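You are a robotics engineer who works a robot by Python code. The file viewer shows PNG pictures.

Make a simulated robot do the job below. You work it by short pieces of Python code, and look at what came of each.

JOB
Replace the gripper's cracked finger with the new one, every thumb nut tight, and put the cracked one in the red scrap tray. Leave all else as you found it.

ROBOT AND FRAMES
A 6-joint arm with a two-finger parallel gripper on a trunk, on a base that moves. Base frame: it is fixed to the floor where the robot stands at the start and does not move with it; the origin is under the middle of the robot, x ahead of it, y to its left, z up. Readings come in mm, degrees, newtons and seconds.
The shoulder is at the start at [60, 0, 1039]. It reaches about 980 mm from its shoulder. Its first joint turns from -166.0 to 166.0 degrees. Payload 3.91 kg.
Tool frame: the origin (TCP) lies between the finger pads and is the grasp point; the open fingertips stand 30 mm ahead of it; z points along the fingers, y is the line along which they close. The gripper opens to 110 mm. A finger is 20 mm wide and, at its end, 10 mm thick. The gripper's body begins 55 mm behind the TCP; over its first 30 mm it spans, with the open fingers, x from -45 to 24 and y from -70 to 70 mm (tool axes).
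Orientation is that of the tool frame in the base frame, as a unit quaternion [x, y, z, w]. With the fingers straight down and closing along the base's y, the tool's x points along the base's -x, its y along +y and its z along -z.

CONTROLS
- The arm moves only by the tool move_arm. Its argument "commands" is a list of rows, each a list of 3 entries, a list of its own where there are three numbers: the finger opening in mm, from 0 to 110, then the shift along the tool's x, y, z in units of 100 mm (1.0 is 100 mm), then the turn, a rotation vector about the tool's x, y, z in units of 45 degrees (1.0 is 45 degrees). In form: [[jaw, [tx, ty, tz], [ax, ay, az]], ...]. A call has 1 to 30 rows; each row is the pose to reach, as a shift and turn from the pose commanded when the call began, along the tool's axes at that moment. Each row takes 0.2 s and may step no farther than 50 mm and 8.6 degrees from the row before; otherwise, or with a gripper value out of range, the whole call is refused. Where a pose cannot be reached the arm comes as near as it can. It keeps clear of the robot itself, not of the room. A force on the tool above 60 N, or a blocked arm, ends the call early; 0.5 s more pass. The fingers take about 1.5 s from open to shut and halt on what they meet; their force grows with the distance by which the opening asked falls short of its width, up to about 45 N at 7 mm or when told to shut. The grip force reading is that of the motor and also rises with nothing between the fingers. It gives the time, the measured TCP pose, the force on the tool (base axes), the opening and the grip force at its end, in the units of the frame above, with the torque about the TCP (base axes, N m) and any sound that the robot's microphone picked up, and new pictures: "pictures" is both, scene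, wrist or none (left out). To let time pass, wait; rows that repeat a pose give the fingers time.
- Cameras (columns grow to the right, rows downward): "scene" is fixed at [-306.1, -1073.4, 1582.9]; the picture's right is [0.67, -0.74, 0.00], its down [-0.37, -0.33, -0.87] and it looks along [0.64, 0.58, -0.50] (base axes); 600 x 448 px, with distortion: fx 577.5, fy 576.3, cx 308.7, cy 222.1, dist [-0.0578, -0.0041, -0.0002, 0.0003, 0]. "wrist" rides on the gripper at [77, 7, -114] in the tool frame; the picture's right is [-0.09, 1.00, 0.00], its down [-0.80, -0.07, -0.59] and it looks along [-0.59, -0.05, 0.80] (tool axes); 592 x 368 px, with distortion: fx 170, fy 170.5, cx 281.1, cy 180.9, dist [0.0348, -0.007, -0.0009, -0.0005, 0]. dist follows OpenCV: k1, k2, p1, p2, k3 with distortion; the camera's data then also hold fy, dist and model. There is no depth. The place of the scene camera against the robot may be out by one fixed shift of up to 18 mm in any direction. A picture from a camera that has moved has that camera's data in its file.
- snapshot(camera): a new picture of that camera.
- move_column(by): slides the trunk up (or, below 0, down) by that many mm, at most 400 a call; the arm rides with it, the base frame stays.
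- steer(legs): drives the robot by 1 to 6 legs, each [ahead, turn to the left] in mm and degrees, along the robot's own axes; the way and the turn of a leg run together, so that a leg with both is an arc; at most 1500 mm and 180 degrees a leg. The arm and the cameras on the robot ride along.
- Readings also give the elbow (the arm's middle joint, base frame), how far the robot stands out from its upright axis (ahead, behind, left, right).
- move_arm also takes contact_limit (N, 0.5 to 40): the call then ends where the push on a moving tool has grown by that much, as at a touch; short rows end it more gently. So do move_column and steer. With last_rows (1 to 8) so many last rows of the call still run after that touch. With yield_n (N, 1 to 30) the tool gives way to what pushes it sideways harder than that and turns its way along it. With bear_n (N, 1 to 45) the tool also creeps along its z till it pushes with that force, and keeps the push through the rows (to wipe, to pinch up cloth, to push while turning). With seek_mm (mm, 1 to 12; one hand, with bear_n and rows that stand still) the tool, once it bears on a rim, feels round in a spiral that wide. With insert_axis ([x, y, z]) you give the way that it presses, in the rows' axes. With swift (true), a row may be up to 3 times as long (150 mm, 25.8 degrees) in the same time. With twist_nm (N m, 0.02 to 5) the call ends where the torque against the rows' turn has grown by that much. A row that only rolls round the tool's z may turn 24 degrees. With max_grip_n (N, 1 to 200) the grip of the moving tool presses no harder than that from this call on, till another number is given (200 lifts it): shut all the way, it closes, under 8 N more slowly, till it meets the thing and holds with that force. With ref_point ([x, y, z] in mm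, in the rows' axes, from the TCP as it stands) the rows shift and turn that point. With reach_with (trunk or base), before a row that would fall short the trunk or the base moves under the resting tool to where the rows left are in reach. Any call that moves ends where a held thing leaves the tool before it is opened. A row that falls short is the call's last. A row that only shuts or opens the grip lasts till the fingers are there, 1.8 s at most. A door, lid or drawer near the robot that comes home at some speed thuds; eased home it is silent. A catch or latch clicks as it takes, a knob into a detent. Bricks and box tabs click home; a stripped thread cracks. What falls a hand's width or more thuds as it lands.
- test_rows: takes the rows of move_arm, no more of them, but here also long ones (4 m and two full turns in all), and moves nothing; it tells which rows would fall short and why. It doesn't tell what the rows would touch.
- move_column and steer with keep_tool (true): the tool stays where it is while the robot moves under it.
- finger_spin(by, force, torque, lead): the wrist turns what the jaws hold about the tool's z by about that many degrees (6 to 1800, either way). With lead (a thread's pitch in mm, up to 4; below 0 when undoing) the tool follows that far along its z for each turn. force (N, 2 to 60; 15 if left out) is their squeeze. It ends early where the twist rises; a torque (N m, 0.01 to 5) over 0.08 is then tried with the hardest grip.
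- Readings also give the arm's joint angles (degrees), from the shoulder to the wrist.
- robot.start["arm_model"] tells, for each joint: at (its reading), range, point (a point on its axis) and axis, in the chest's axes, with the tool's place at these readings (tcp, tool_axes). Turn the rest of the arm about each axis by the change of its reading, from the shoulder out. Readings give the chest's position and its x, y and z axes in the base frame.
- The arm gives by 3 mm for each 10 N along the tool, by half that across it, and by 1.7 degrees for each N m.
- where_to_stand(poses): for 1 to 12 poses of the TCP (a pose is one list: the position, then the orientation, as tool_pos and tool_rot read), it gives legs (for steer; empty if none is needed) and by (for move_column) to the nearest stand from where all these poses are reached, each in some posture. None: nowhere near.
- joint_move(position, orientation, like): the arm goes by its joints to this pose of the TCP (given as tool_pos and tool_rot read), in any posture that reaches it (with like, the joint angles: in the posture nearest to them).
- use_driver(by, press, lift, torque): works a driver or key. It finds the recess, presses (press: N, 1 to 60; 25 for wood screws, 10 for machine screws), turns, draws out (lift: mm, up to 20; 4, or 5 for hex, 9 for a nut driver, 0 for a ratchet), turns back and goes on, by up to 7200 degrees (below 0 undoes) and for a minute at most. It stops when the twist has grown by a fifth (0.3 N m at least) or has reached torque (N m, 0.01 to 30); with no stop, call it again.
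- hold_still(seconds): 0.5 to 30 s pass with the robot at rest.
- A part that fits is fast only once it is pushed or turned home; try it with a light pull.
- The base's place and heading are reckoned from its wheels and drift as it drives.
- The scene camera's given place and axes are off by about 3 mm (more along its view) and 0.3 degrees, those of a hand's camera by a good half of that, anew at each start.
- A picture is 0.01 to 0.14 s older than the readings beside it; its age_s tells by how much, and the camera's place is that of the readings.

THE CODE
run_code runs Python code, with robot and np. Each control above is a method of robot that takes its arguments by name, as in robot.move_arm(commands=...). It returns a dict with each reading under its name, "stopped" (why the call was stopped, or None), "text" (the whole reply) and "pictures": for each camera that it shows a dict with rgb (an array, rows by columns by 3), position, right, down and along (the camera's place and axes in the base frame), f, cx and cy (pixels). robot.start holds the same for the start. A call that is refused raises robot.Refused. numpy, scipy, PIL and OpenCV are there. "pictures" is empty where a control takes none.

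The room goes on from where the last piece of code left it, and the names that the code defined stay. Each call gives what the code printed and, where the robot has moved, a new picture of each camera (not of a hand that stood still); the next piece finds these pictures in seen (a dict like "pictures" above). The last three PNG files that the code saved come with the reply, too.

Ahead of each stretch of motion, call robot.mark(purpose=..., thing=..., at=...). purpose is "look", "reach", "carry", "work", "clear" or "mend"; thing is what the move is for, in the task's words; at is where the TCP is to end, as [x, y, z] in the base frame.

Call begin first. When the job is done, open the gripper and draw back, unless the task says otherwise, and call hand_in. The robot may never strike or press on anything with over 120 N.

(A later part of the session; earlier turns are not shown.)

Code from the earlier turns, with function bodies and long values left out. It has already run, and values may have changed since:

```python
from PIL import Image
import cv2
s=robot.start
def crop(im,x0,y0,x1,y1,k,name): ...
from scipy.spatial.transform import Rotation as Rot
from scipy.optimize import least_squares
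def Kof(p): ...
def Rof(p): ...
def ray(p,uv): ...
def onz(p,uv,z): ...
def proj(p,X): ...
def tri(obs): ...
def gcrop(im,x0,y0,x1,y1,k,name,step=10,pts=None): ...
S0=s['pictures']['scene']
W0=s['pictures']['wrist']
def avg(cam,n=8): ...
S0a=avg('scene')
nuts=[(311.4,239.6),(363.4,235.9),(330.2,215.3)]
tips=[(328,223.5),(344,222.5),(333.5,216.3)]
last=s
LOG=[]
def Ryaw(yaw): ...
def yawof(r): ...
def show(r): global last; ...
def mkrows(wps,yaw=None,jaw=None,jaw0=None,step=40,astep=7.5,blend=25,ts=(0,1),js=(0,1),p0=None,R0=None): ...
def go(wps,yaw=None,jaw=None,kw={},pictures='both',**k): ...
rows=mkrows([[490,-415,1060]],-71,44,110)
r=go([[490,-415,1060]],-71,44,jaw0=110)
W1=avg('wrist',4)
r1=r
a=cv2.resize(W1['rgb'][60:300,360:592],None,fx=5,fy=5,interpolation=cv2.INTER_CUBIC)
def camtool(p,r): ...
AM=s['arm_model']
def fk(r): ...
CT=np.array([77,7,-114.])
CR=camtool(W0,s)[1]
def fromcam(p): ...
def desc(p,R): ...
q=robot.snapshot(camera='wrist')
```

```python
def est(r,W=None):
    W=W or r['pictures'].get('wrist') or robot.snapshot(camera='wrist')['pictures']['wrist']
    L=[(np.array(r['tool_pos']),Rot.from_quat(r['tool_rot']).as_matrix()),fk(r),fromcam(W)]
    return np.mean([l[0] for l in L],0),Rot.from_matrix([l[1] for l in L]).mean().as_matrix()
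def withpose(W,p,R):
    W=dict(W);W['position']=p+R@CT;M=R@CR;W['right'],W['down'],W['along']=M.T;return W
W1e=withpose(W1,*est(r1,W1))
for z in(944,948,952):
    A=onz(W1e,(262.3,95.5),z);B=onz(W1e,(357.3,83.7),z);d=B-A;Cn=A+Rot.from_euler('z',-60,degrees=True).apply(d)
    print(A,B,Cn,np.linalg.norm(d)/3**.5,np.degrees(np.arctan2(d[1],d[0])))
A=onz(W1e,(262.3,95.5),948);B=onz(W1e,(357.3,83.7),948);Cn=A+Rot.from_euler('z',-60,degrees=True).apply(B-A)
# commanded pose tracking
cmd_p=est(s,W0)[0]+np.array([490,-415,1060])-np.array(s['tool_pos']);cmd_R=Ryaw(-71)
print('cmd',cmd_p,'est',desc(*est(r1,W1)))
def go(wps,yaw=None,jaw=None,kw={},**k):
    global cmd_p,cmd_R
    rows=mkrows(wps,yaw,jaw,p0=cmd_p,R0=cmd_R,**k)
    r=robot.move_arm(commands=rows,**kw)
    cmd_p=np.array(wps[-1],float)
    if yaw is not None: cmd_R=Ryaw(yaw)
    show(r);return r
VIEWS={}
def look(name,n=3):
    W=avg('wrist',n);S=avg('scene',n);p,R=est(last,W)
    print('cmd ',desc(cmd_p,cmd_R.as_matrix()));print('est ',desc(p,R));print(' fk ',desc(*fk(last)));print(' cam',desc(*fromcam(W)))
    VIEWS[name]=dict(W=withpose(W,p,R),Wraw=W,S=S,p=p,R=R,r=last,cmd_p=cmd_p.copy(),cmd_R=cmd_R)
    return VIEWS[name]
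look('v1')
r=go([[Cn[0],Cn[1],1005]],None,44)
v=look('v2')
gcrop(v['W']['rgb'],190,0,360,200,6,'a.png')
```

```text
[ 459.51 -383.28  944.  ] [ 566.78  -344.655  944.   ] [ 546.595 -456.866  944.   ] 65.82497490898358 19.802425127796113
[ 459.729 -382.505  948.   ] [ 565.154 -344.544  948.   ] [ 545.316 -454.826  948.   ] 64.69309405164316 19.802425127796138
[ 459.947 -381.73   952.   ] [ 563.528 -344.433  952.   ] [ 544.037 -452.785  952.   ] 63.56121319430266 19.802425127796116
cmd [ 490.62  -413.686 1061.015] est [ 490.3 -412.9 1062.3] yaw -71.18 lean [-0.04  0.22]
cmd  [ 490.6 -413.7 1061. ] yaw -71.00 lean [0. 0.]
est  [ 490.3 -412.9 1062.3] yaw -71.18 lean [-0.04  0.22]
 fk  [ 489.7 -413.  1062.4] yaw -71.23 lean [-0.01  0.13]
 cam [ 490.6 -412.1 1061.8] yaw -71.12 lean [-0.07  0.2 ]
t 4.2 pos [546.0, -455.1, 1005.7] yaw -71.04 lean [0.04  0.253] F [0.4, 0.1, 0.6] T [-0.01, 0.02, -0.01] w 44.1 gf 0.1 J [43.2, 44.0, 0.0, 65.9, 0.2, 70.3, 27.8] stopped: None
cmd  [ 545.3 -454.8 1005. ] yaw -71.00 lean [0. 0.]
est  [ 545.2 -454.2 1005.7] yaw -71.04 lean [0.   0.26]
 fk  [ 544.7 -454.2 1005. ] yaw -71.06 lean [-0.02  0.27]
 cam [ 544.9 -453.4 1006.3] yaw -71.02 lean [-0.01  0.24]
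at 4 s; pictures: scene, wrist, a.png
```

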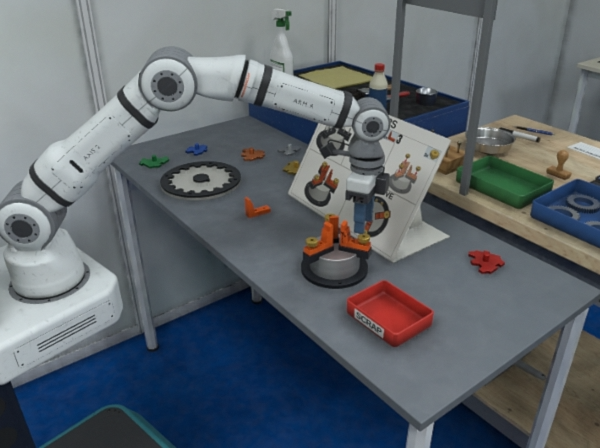

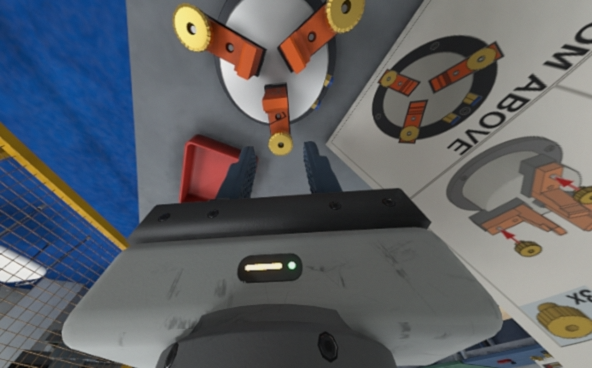

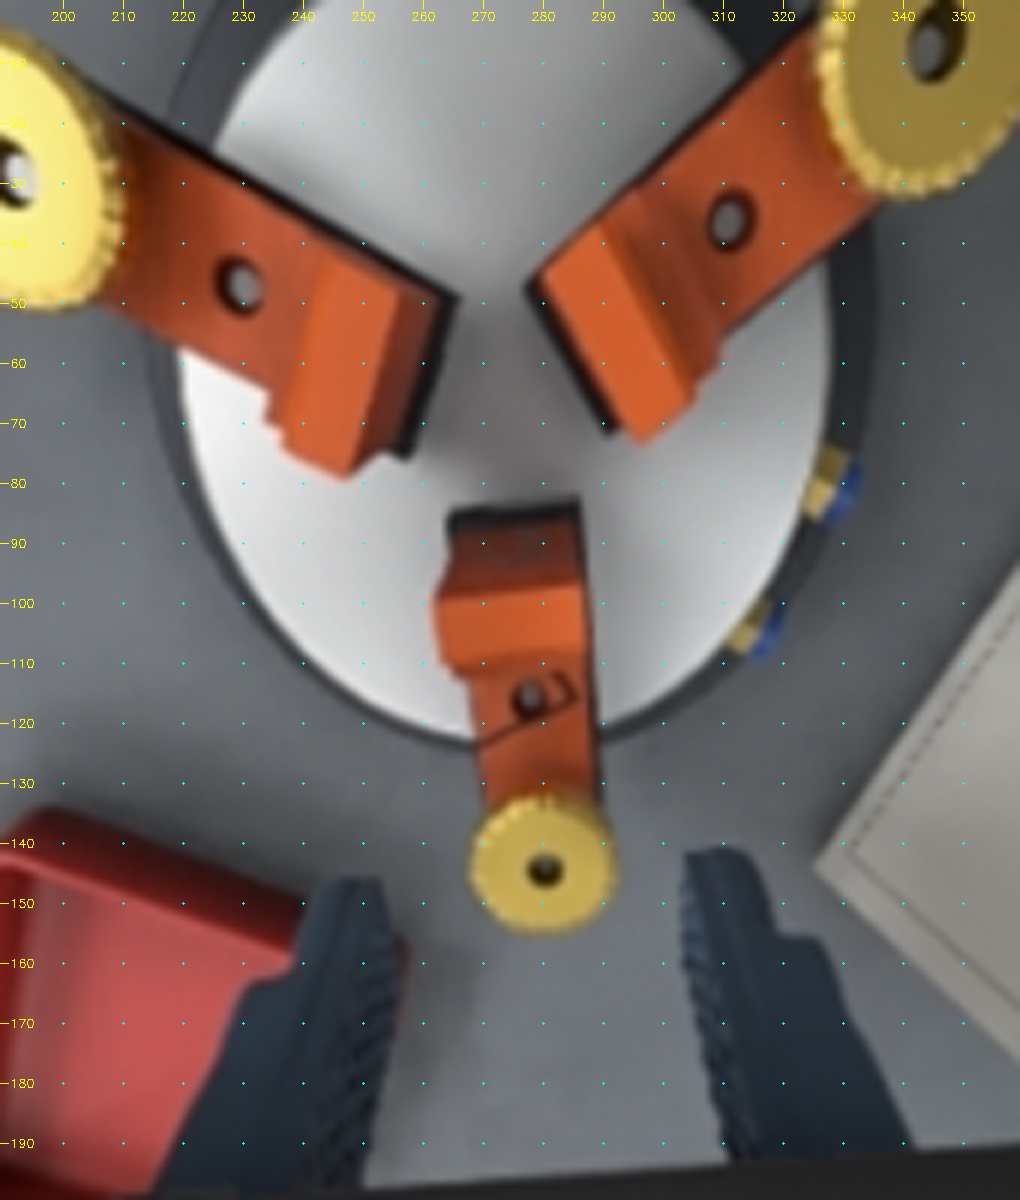

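```python
V1=VIEWS['v1']['W'];V2=VIEWS['v2']['W']
print('nutA',tri([(V1,(262.3,95.5)),(V2,(190.5,28.3))]))
print('nutB',tri([(V1,(357.3,83.7)),(V2,(345.6,7.0))]))
print('pinA',tri([(V1,(280.5,101.5)),(V2,(229.2,47.3))]))
print('pinB',tri([(V1,(334,95)),(V2,(311.4,36.3))]))
print('tipA',tri([(V1,(297.3,117)),(V2,(246,62))]))
print('tipB',tri([(V1,(326,113.7)),(V2,(293,56))]))
print('placard',tri([(V1,(336.5,156.3)),(V2,(324.7,143.5))]))
for z in (944,948,952): print(onz(V2,(280.2,144.5),z),onz(V2,(190.5,28.3),z),onz(V2,(345.6,7.0),z))
def toolcam(W): return withpose(W,np.zeros(3),np.eye(3))
TC=toolcam(W0)
def fpts(w): return [[x,sg*(w/2+t),z] for sg in(-1,1) for x in(-10,10) for t in(0,10) for z in (30,)]+[[x,sg*(w/2),z] for sg in(-1,1) for x in(-10,10) for z in (20,10,0,-10,-20)]
gcrop(V2['rgb'],220,120,350,200,9,'a.png',pts=proj(TC,fpts(44.1)))
gcrop(W0['rgb'],170,120,400,210,6,'b.png',pts=proj(TC,fpts(110)))
gcrop(V2['rgb'],165,0,375,60,6,'c.png')
```

```text
nutA (array([ 459.843, -381.968,  951.61 ]), [0.2, 0.2])
nutB (array([ 564.805, -344.431,  949.157]), [0.1, 0.1])
pinA (array([ 483.33 , -386.497,  933.766]), [0.0, 0.0])
pinB (array([ 548.76 , -362.994,  932.74 ]), [0.2, 0.2])
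tipA (array([ 504.318, -390.113,  972.863]), [0.1, 0.1])
tipB (array([ 535.396, -378.97 ,  972.382]), [0.0, 0.0])
placard (array([ 621.065, -471.978,  867.571]), [0.0, 0.0])
[ 545.132 -456.838  944.   ] [ 456.717 -382.236  944.   ] [ 566.069 -343.275  944.   ]
[ 544.715 -455.084  948.   ] [ 458.31  -382.178  948.   ] [ 565.177 -344.102  948.   ]
[ 544.299 -453.329  952.   ] [ 459.903 -382.119  952.   ] [ 564.285 -344.929  952.   ]
at 4 s; pictures: a.png, b.png, c.png
```

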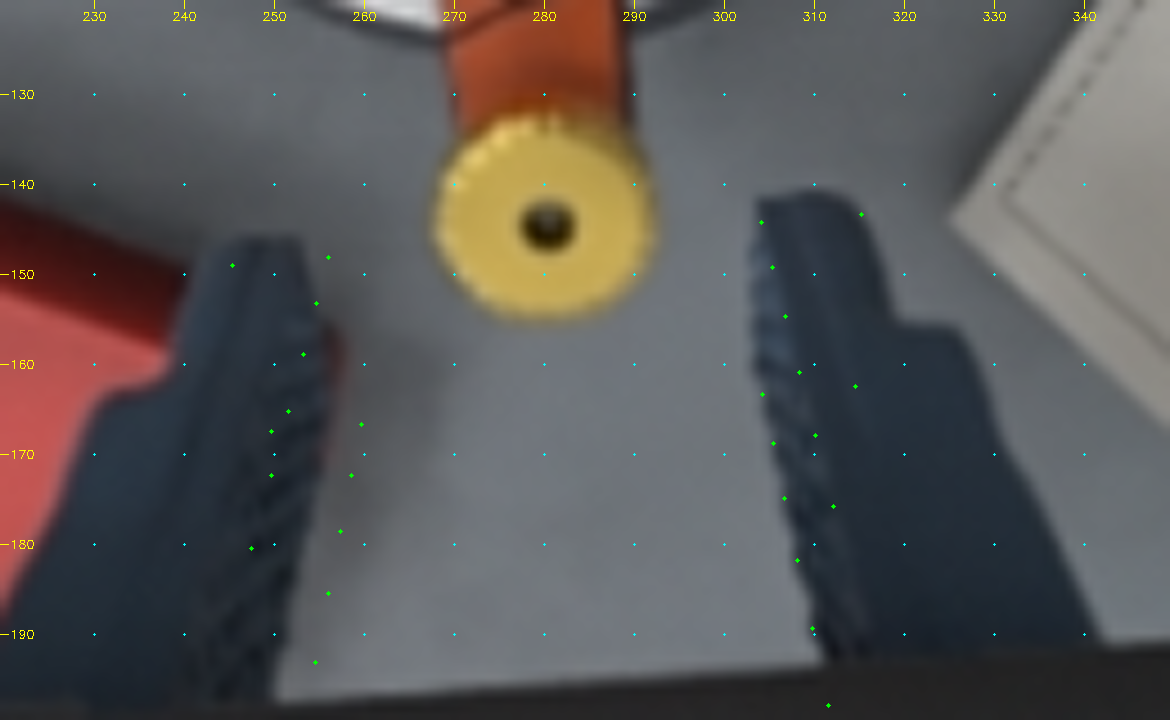

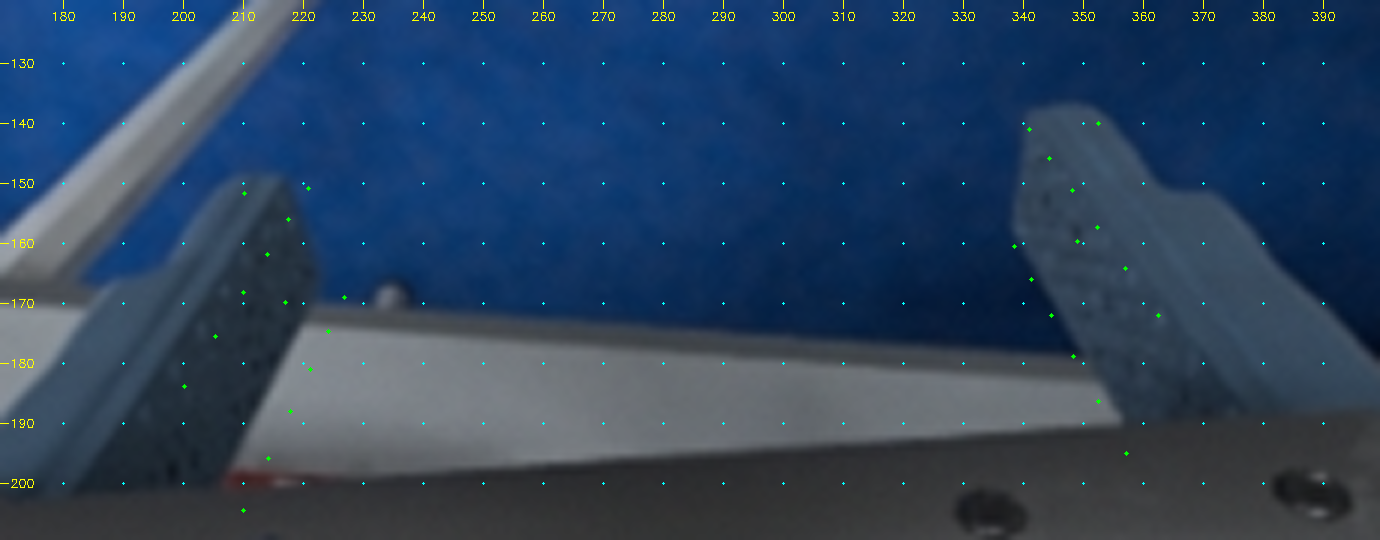

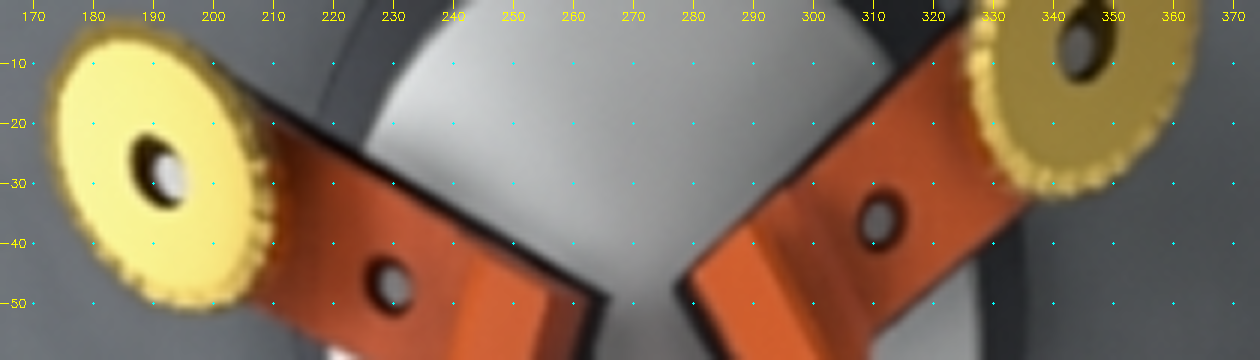

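```python
def enh(im,g=2.2): return np.clip(im.astype(float)*g,0,255).astype(np.uint8)
gcrop(enh(V2['rgb']),220,130,350,205,11,'a.png',step=5)
gcrop(enh(W0['rgb']),155,135,235,210,12,'b.png',step=5)
gcrop(enh(W0['rgb']),330,125,410,200,12,'c.png',step=5)
```

```text
at 4 s; pictures: a.png, b.png, c.png
```

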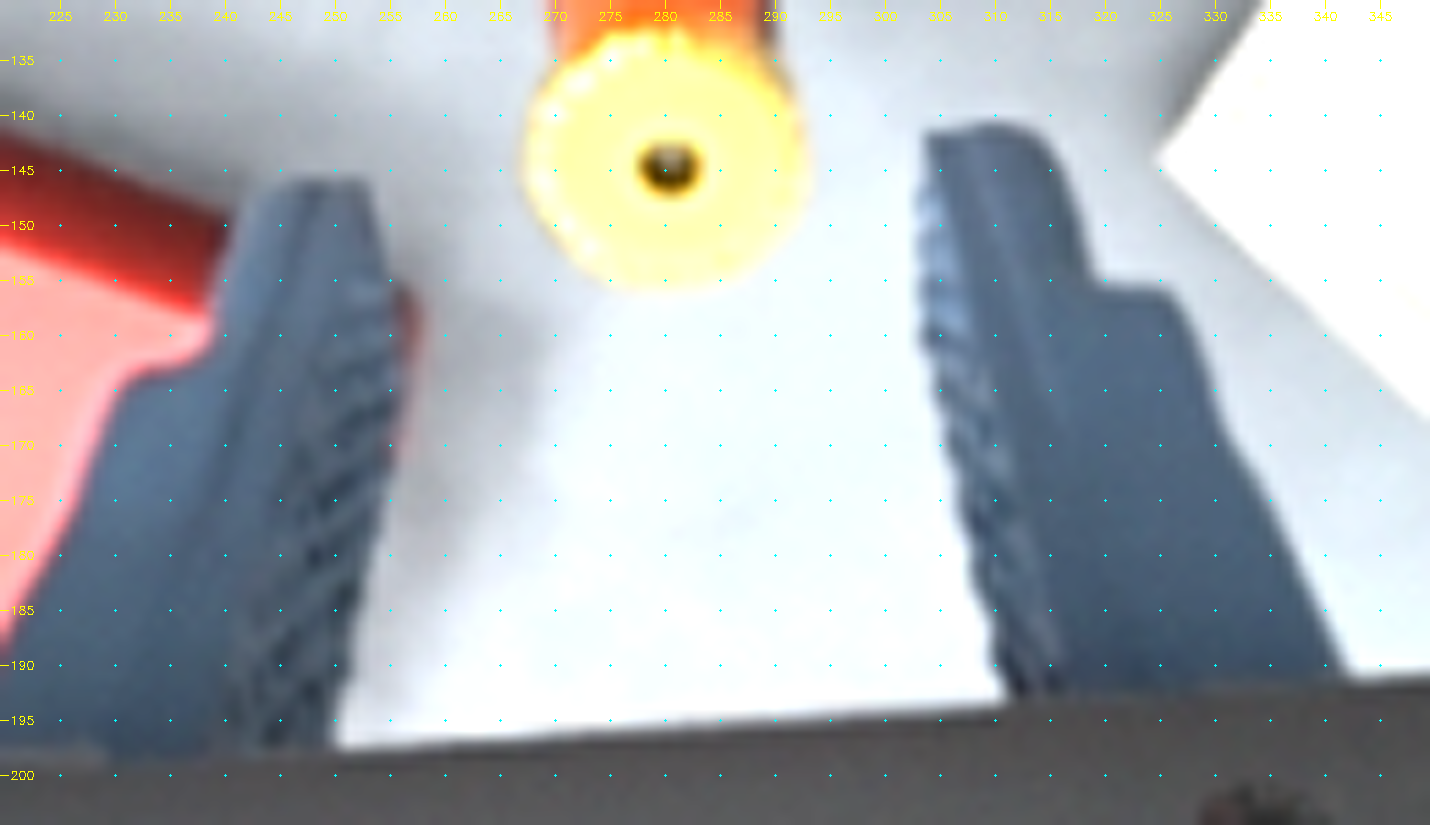

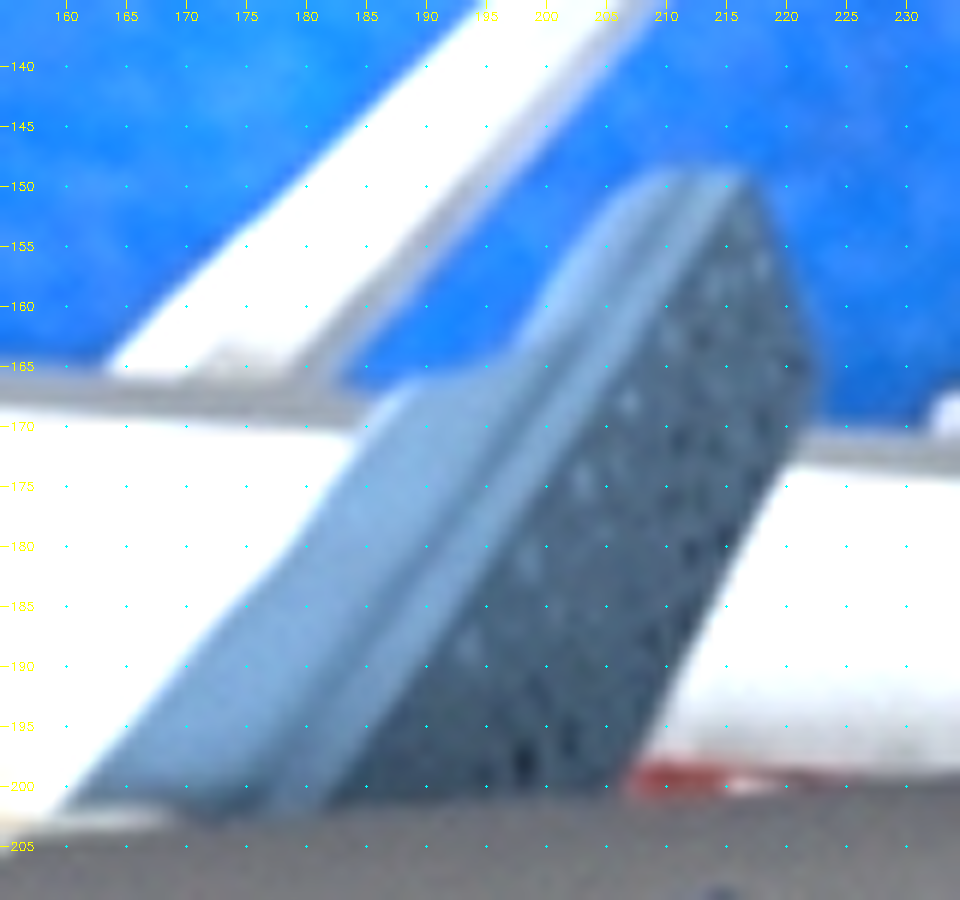

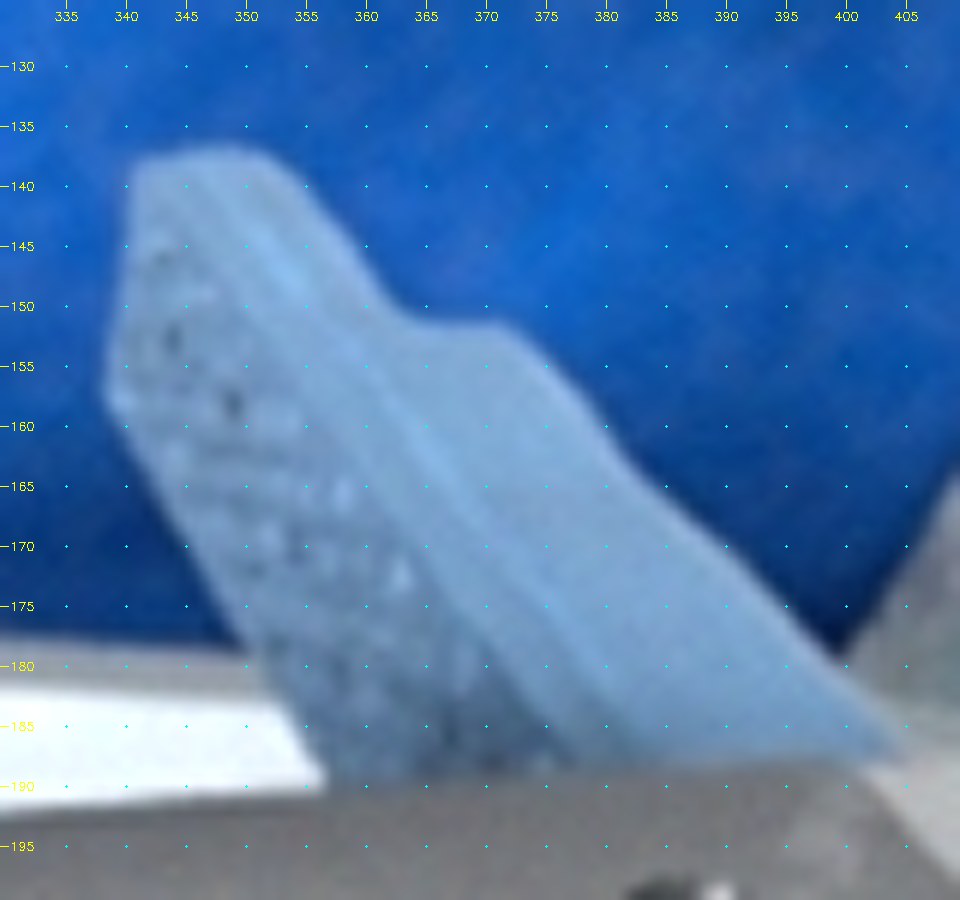

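```python
corn=[(44.1,-1,10,(252.8,145.6)),(44.1,1,10,(303.4,141.4)),(44.1,-1,-10,(256.2,164.5)),(44.1,1,-10,(303.2,160.5)),
      (110,-1,10,(216.6,148.3)),(110,1,10,(340.5,137.7)),(110,-1,-10,(223,167)),(110,1,-10,(338,157.6))]
edg=[(44.1,-1,-10,(250.2,196)),(44.1,1,-10,(310.5,192)),(110,-1,-10,(208.5,197)),(110,-1,-10,(219.6,174)),(110,-1,10,(182,200)),(110,1,-10,(356.3,189)),(110,1,10,(375,186.5))]
def camT(ct,rv):
    W=dict(W0);W['position']=np.array(ct);M=Rot.from_rotvec(rv,degrees=True).as_matrix()@CR0;W['right'],W['down'],W['along']=M.T;return W
CR0=CR.copy();CT0=CT.copy()
def resf(x):
    C=camT(CT0+x[:3],x[3:6]);g=x[6];R=[]
    for w,sg,xx,uv in corn: R+=list((proj(C,[xx,sg*(w/2+g),30+x[7]])[0]-uv)/0.5)
    for w,sg,xx,uv in edg:
        P=proj(C,[[xx,sg*(w/2+g),z] for z in np.linspace(30,-60,40)]);R.append((np.interp(uv[1],P[:,1],P[:,0])-uv[0])/0.5)
    return np.r_[R,x[:3]/2,x[3:6]/0.2,g/0.7,x[7]/0.5]
f=least_squares(resf,np.zeros(8));print(f.x,np.sqrt(np.diag(np.linalg.inv(f.jac.T@f.jac))),f.fun)
CTc=CT0+f.x[:3];CRc=Rot.from_rotvec(f.x[3:6],degrees=True).as_matrix()@CR0
def withpose(W,p,R):
    W=dict(W);W['position']=p+R@CTc;M=R@CRc;W['right'],W['down'],W['along']=M.T;return W
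def refresh():
    for v in VIEWS.values(): v['W']=withpose(v['W'],v['p'],v['R'])
refresh()
V1=VIEWS['v1']['W'];V2=VIEWS['v2']['W']
print('nutA',tri([(V1,(262.3,95.5)),(V2,(190.7,28.0))]))
print('nutB',tri([(V1,(357.3,83.7)),(V2,(345.6,7.0))]))
print('pinA',tri([(V1,(280.5,101.5)),(V2,(229.2,47.3))]))
print('pinB',tri([(V1,(334,95)),(V2,(311.4,36.3))]))
print('tipA',tri([(V1,(297.3,117)),(V2,(246,62))]))
print('tipB',tri([(V1,(326,113.7)),(V2,(293,56))]))
for z in (944,946,948): print(onz(V2,(280.2,144.5),z),onz(V2,(190.5,28.3),z),onz(V2,(345.6,7.0),z))
```

```text
[-2.675  1.296  0.38  -0.182 -0.152  0.055  0.905 -0.024] [0.446 0.442 0.95  0.136 0.164 0.147 0.238 0.488] [-0.419 -0.223 -0.382 -0.428  0.567 -0.182  0.442  0.367  0.67   0.141
  0.376  0.282  0.786 -0.071  0.189  0.51  -1.065 -0.652 -0.6    0.499
  0.298 -1.757  1.26  -1.337  0.648  0.19  -0.908 -0.762  0.276  1.293
 -0.048]
nutA (array([ 462.849, -384.199,  951.485]), [0.0, 0.0])
nutB (array([ 567.422, -346.989,  949.837]), [0.1, 0.1])
pinA (array([ 486.301, -388.842,  934.027]), [0.0, 0.0])
pinB (array([ 551.478, -365.478,  933.52 ]), [0.1, 0.1])
tipA (array([ 507.072, -392.389,  973.216]), [0.1, 0.1])
tipB (array([ 538.   , -381.305,  973.028]), [0.1, 0.1])
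[ 547.807 -459.135  944.   ] [ 459.746 -384.526  944.   ] [ 568.812 -345.741  944.   ]
[ 547.592 -458.253  946.   ] [ 460.534 -384.494  946.   ] [ 568.358 -346.152  946.   ]
[ 547.376 -457.372  948.   ] [ 461.321 -384.463  948.   ] [ 567.903 -346.562  948.   ]
at 4 s; pictures: none, as the robot has not moved
```

```python
cen=np.array([525.8,-395.9,0])
for uv in [(240,41),(234,65),(295,31),(310,55)]: print(np.linalg.norm((onz(V2,uv,933)-cen)[:2]))
print('nut dia',np.linalg.norm(onz(V2,(267.5,145),949)-onz(V2,(292.5,143.5),949)))
robot.mark(purpose='reach',thing="thumb nut of the cracked finger",at=[547.2,-456.5,971])
r=go([[547.3,-457.1,970.5]],-116,38,jaw0=44,ts=(0,0.9))
v=look('v3')
gcrop(v['W']['rgb'],230,110,330,200,11,'a.png',step=5,pts=proj(v['W'],[[547.2,-456.5,950]]))
gcrop(v['S']['rgb'],320,195,400,275,12,'b.png')
```

```text
33.958252790589405
35.19756503815818
32.614922413954275
34.481648492110374
nut dia 26.91859273514778
t 6.3 pos [548.3, -459.5, 971.0] yaw -116.09 lean [0.013 0.413] F [0.8, -0.4, -0.6] T [-0.01, 0.0, 0.01] w 37.9 gf 0.1 J [43.3, 46.3, 0.0, 67.1, 0.2, 66.8, 72.7] stopped: None
cmd  [ 547.3 -457.1  970.5] yaw -116.00 lean [0. 0.]
est  [ 547.6 -458.2  971. ] yaw -116.10 lean [-0.02  0.36]
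 fk  [ 547.1 -458.   970.6] yaw -116.07 lean [-0.04  0.27]
 cam [ 547.2 -457.1  971.4] yaw -116.13 lean [-0.03  0.41]
at 6 s; pictures: scene, wrist, a.png, b.png
```

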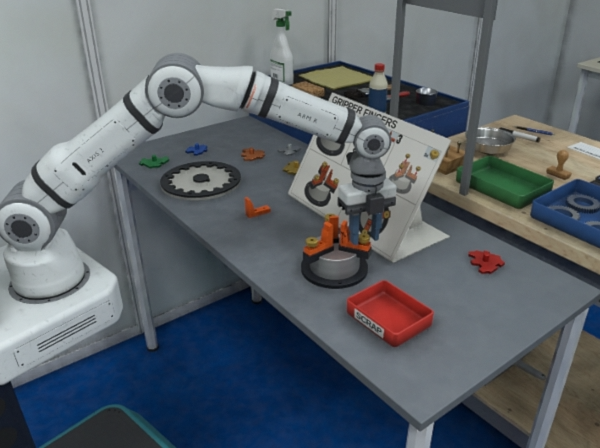

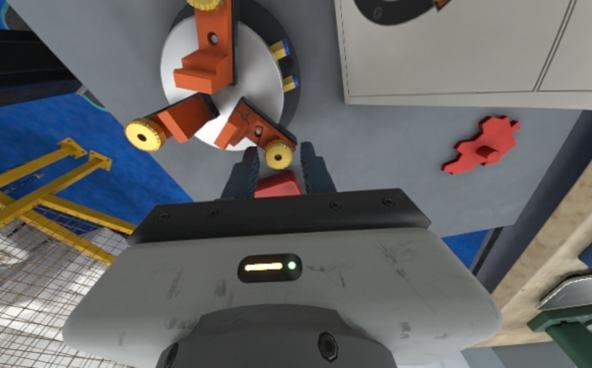

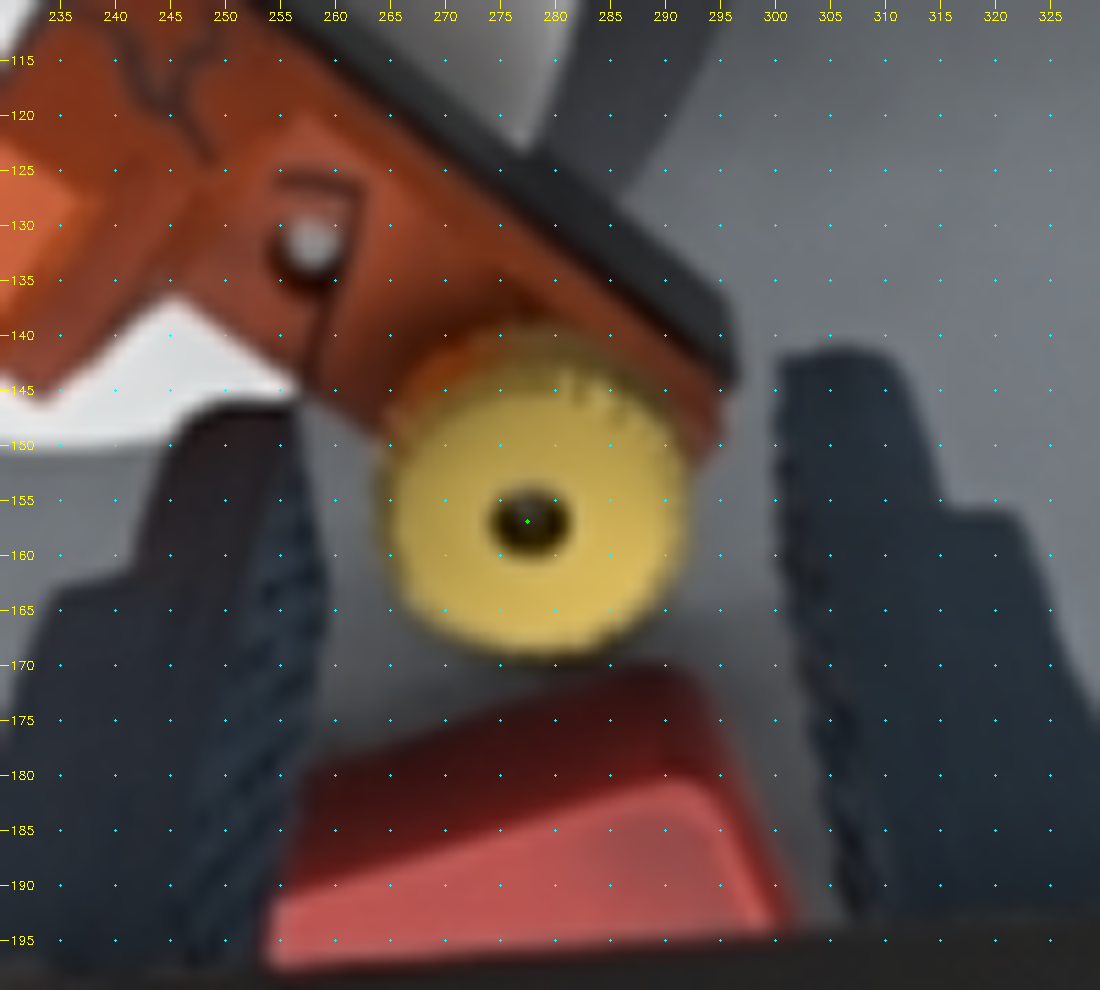

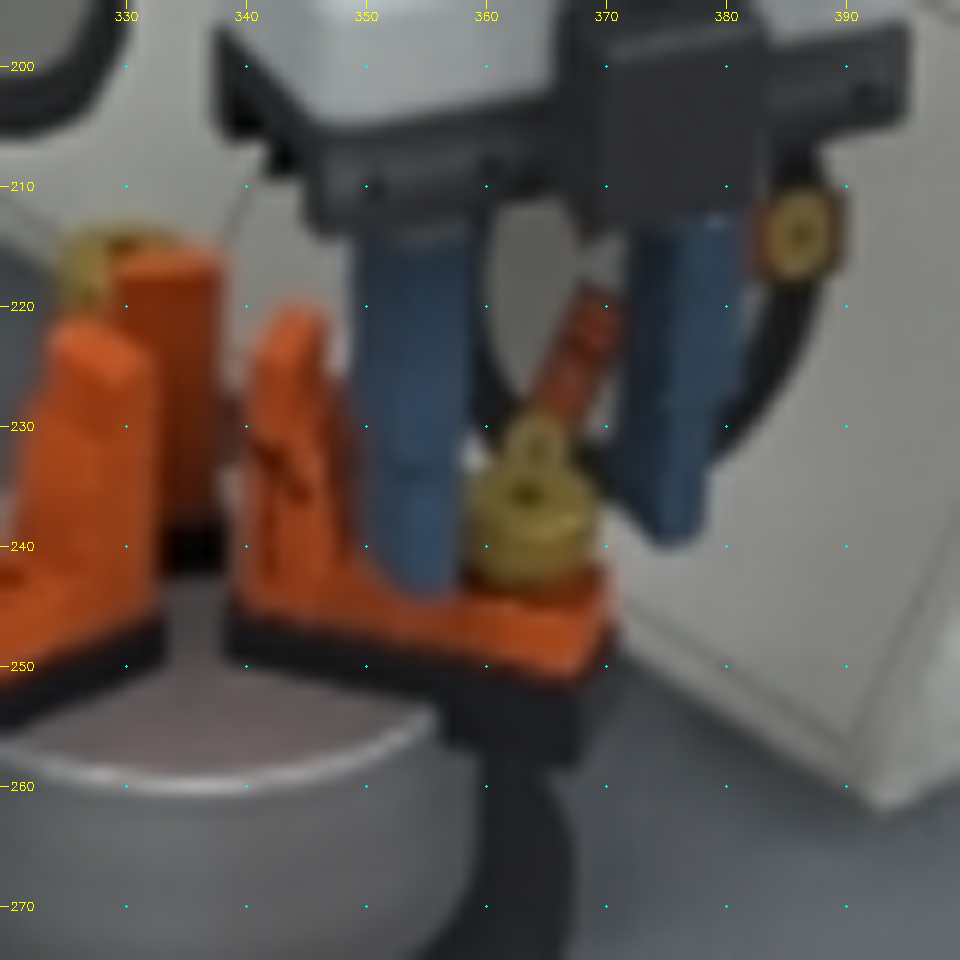

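```python
TC=withpose(W0,np.zeros(3),np.eye(3))
nt=onz(TC,(277.8,157.0),21);print('nut in tool',nt)
d=v['R']@np.array([nt[0],nt[1],0]);print(d)
robot.mark(purpose='work',thing="thumb nut of the cracked finger",at=[547.3,-456.3,971])
r=go([cmd_p+[d[0],d[1],-0.5]],None,33)
v=look('v4')
gcrop(v['W']['rgb'],230,110,330,200,9,'a.png',step=5,pts=proj(TC,[[0,0,20.5]]))
r=robot.finger_spin(by=-360,force=25,torque=1.5,lead=-1.0)
show(r);print(r['text'])
v=look('v5')
gcrop(v['W']['rgb'],230,110,330,200,9,'b.png',step=5,pts=proj(TC,[[0,0,20.5]]))
gcrop(v['S']['rgb'],295,195,400,295,9,'c.png')
```

```text
nut in tool [ 1.131 -0.718 21.   ]
[-0.148  1.332  0.008]
t 6.9 pos [547.7, -456.9, 968.9] yaw -116.09 lean [-0.024  0.255] F [0.2, 0.5, 0.0] T [0.03, -0.02, 0.04] w 32.9 gf 0.1 J [43.3, 46.2, 0.0, 67.5, 0.2, 66.5, 72.7] stopped: None
cmd  [ 547.2 -455.8  970. ] yaw -116.00 lean [0. 0.]
est  [ 546.8 -456.5  969.1] yaw -116.08 lean [-0.06  0.28]
 fk  [ 546.4 -457.1  969.3] yaw -116.07 lean [-0.04  0.27]
 cam [ 546.3 -455.4  969.1] yaw -116.09 lean [-0.13  0.32]
t 22.8 pos [548.6, -456.0, 969.3] yaw 64.11 lean [-0.327 -0.34 ] F [-0.3, 0.2, 0.0] T [0.0, 0.0, -0.06] w 38.7 gf 0.0 J [43.0, 46.0, 0.0, 67.8, -0.4, 66.2, -107.0] stopped: None
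time_s: 22.8
tool_pos: [548.6, -456.0, 969.3]
tool_rot: [-0.531, 0.848, -0.001, -0.004]
contact_force: [-0.3, 0.2, 0.0]
mean force: [-0.08, 0.07, 0.49]
torque: [0.0, 0.0, -0.06]
gripper_width: 38.7
finger_force: 0.0
joint angles: [43.0, 46.0, 0.0, 67.8, -0.4, 66.2, -107.0]
elbow: [290.7, -212.1, 1286.5]
trunk travel left (down, up): [-464.0, 146.0]
robot x, y, heading: [-3.1, 0.3, -0.1]
stands out: [609.0, 260.0, 263.0, 550.0]
chest position: [-0.5, 0.4, 1038.7]
chest axes: [[1.0, 0.0001, -0.0001], [-0.0001, 1.0, 0.0], [0.0001, 0.0, 1.0]]
fingers rolled: -360.0
strokes: 3
cmd  [ 547.2 -455.8  970. ] yaw -116.00 lean [0. 0.]
est  [ 547.4 -455.8  969.7] yaw 64.13 lean [-0.27 -0.33]
 fk  [ 547.  -455.9  969.8] yaw 64.17 lean [-0.26 -0.27]
 cam [ 546.6 -455.6  970. ] yaw 64.13 lean [-0.24 -0.37]
at 23 s; pictures: scene, wrist, a.png, b.png, c.png
```

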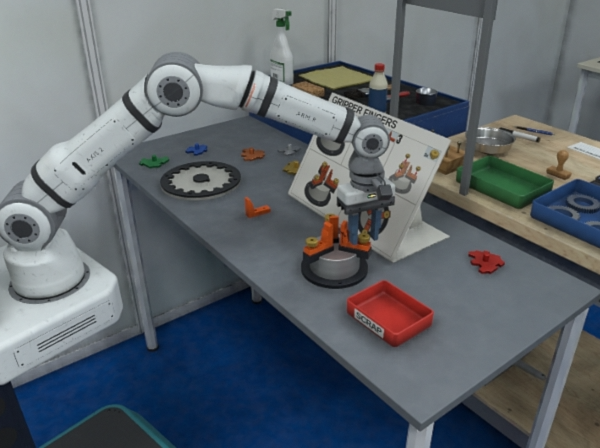

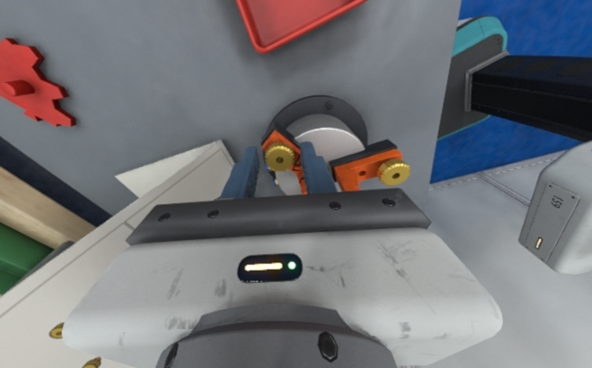

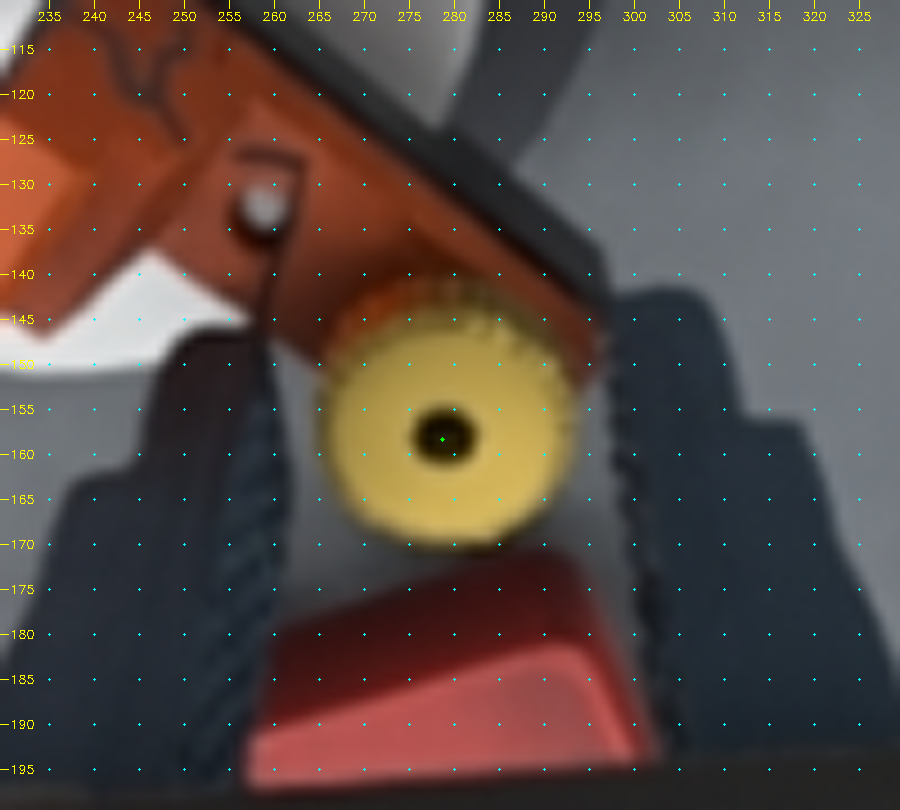

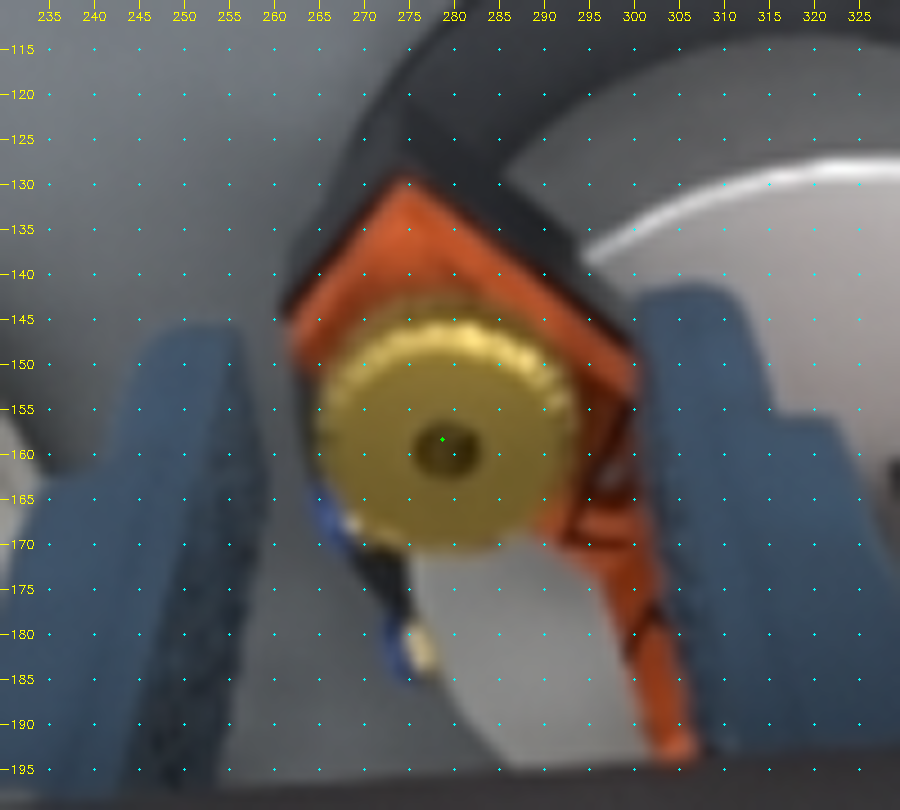

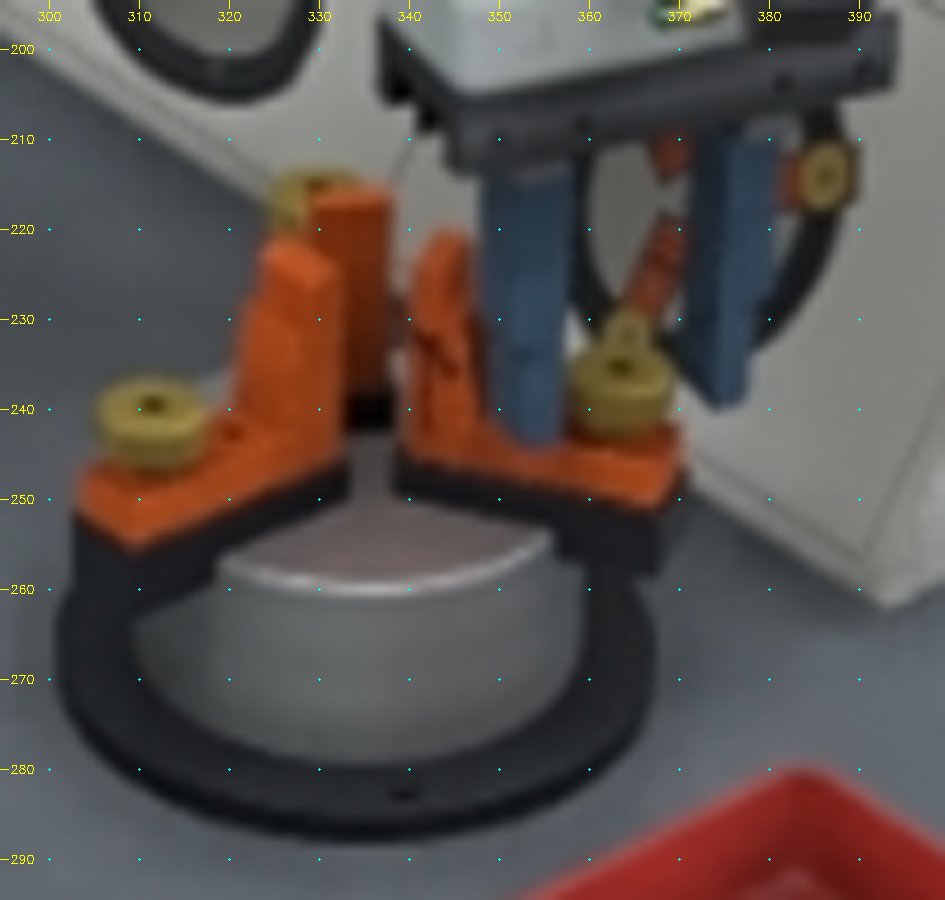

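```python
r=robot.finger_spin(by=-1800,force=15,lead=-1.0)
show(r);print(r['text'])
v=look('v6')
gcrop(v['W']['rgb'],230,110,330,200,9,'b.png',step=5,pts=proj(TC,[[0,0,20.5]]))
gcrop(v['S']['rgb'],295,195,400,295,9,'c.png')
```

```text
t 75.3 pos [547.9, -456.6, 978.8] yaw 105.37 lean [ 0.434 -0.187] F [0.5, 0.9, 0.0] T [0.03, 0.04, -0.03] w 24.9 gf 13.3 J [43.2, 45.2, 0.0, 67.7, 0.2, 66.6, -148.7] stopped: it has come off its thread and is still held
time_s: 75.3
tool_pos: [547.9, -456.6, 978.8]
tool_rot: [0.795, -0.606, 0.004, -0.001]
contact_force: [0.5, 0.9, 0.0]
torque: [0.03, 0.04, -0.03]
gripper_width: 24.9
finger_force: 13.3
joint angles: [43.2, 45.2, 0.0, 67.7, 0.2, 66.6, -148.7]
elbow: [284.6, -212.3, 1296.5]
trunk travel left (down, up): [-464.0, 146.0]
robot x, y, heading: [-3.1, 0.3, -0.1]
stands out: [608.0, 260.0, 263.0, 558.0]
chest position: [-0.4, 0.3, 1038.7]
chest axes: [[1.0, 0.0001, -0.0002], [-0.0001, 1.0, 0.0], [0.0002, 0.0, 1.0]]
fingers rolled: -1120.0
strokes: 7
stopped: it has come off its thread and is still held
cmd  [ 547.2 -455.8  970. ] yaw -116.00 lean [0. 0.]
est  [ 547.4 -456.6  979.3] yaw 105.38 lean [ 0.48 -0.2 ]
 fk  [ 546.9 -456.3  979.7] yaw 105.43 lean [ 0.47 -0.21]
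 cam [ 547.4 -457.   979.3] yaw 105.35 lean [ 0.53 -0.19]
at 75 s; pictures: scene, wrist, b.png, c.png
```

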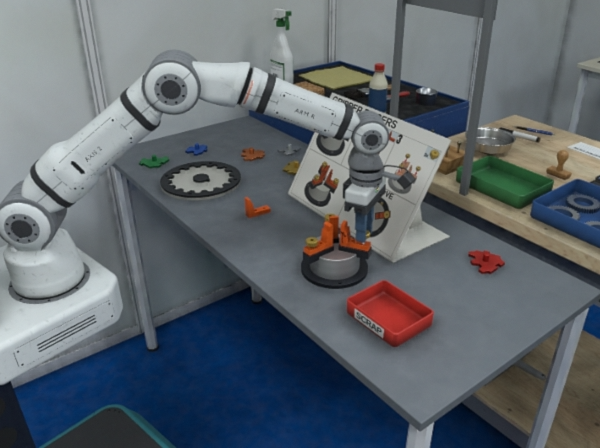

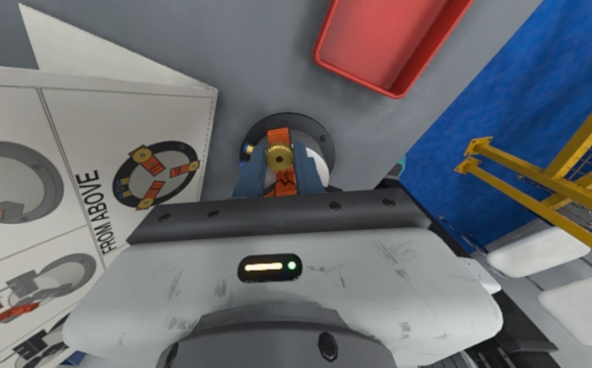

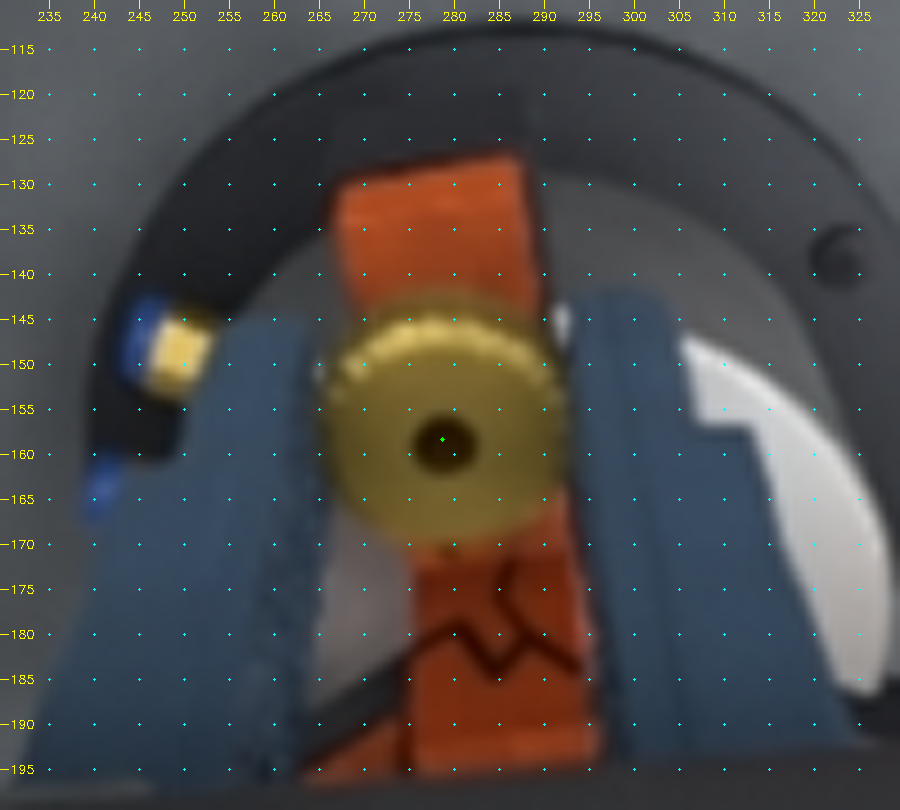

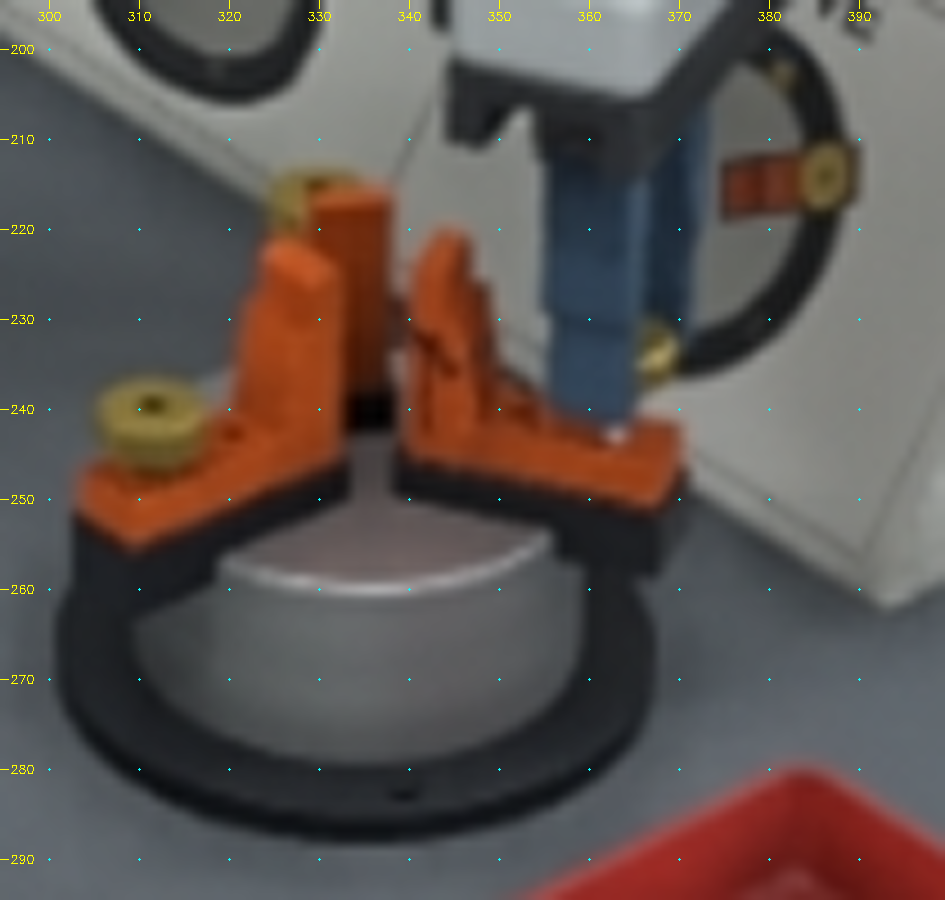

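```python
V4=VIEWS['v4']['W'];V5=VIEWS['v5']['W'];V6=VIEWS['v6']['W']
gcrop(V5['rgb'],0,0,460,210,3,'a.png',step=20)
gcrop(V6['rgb'],0,0,560,200,3,'b.png',step=20)
gcrop(S0a['rgb'],238,190,278,222,26,'c.png',step=2)
```

```text
at 75 s; pictures: a.png, b.png, c.png
```

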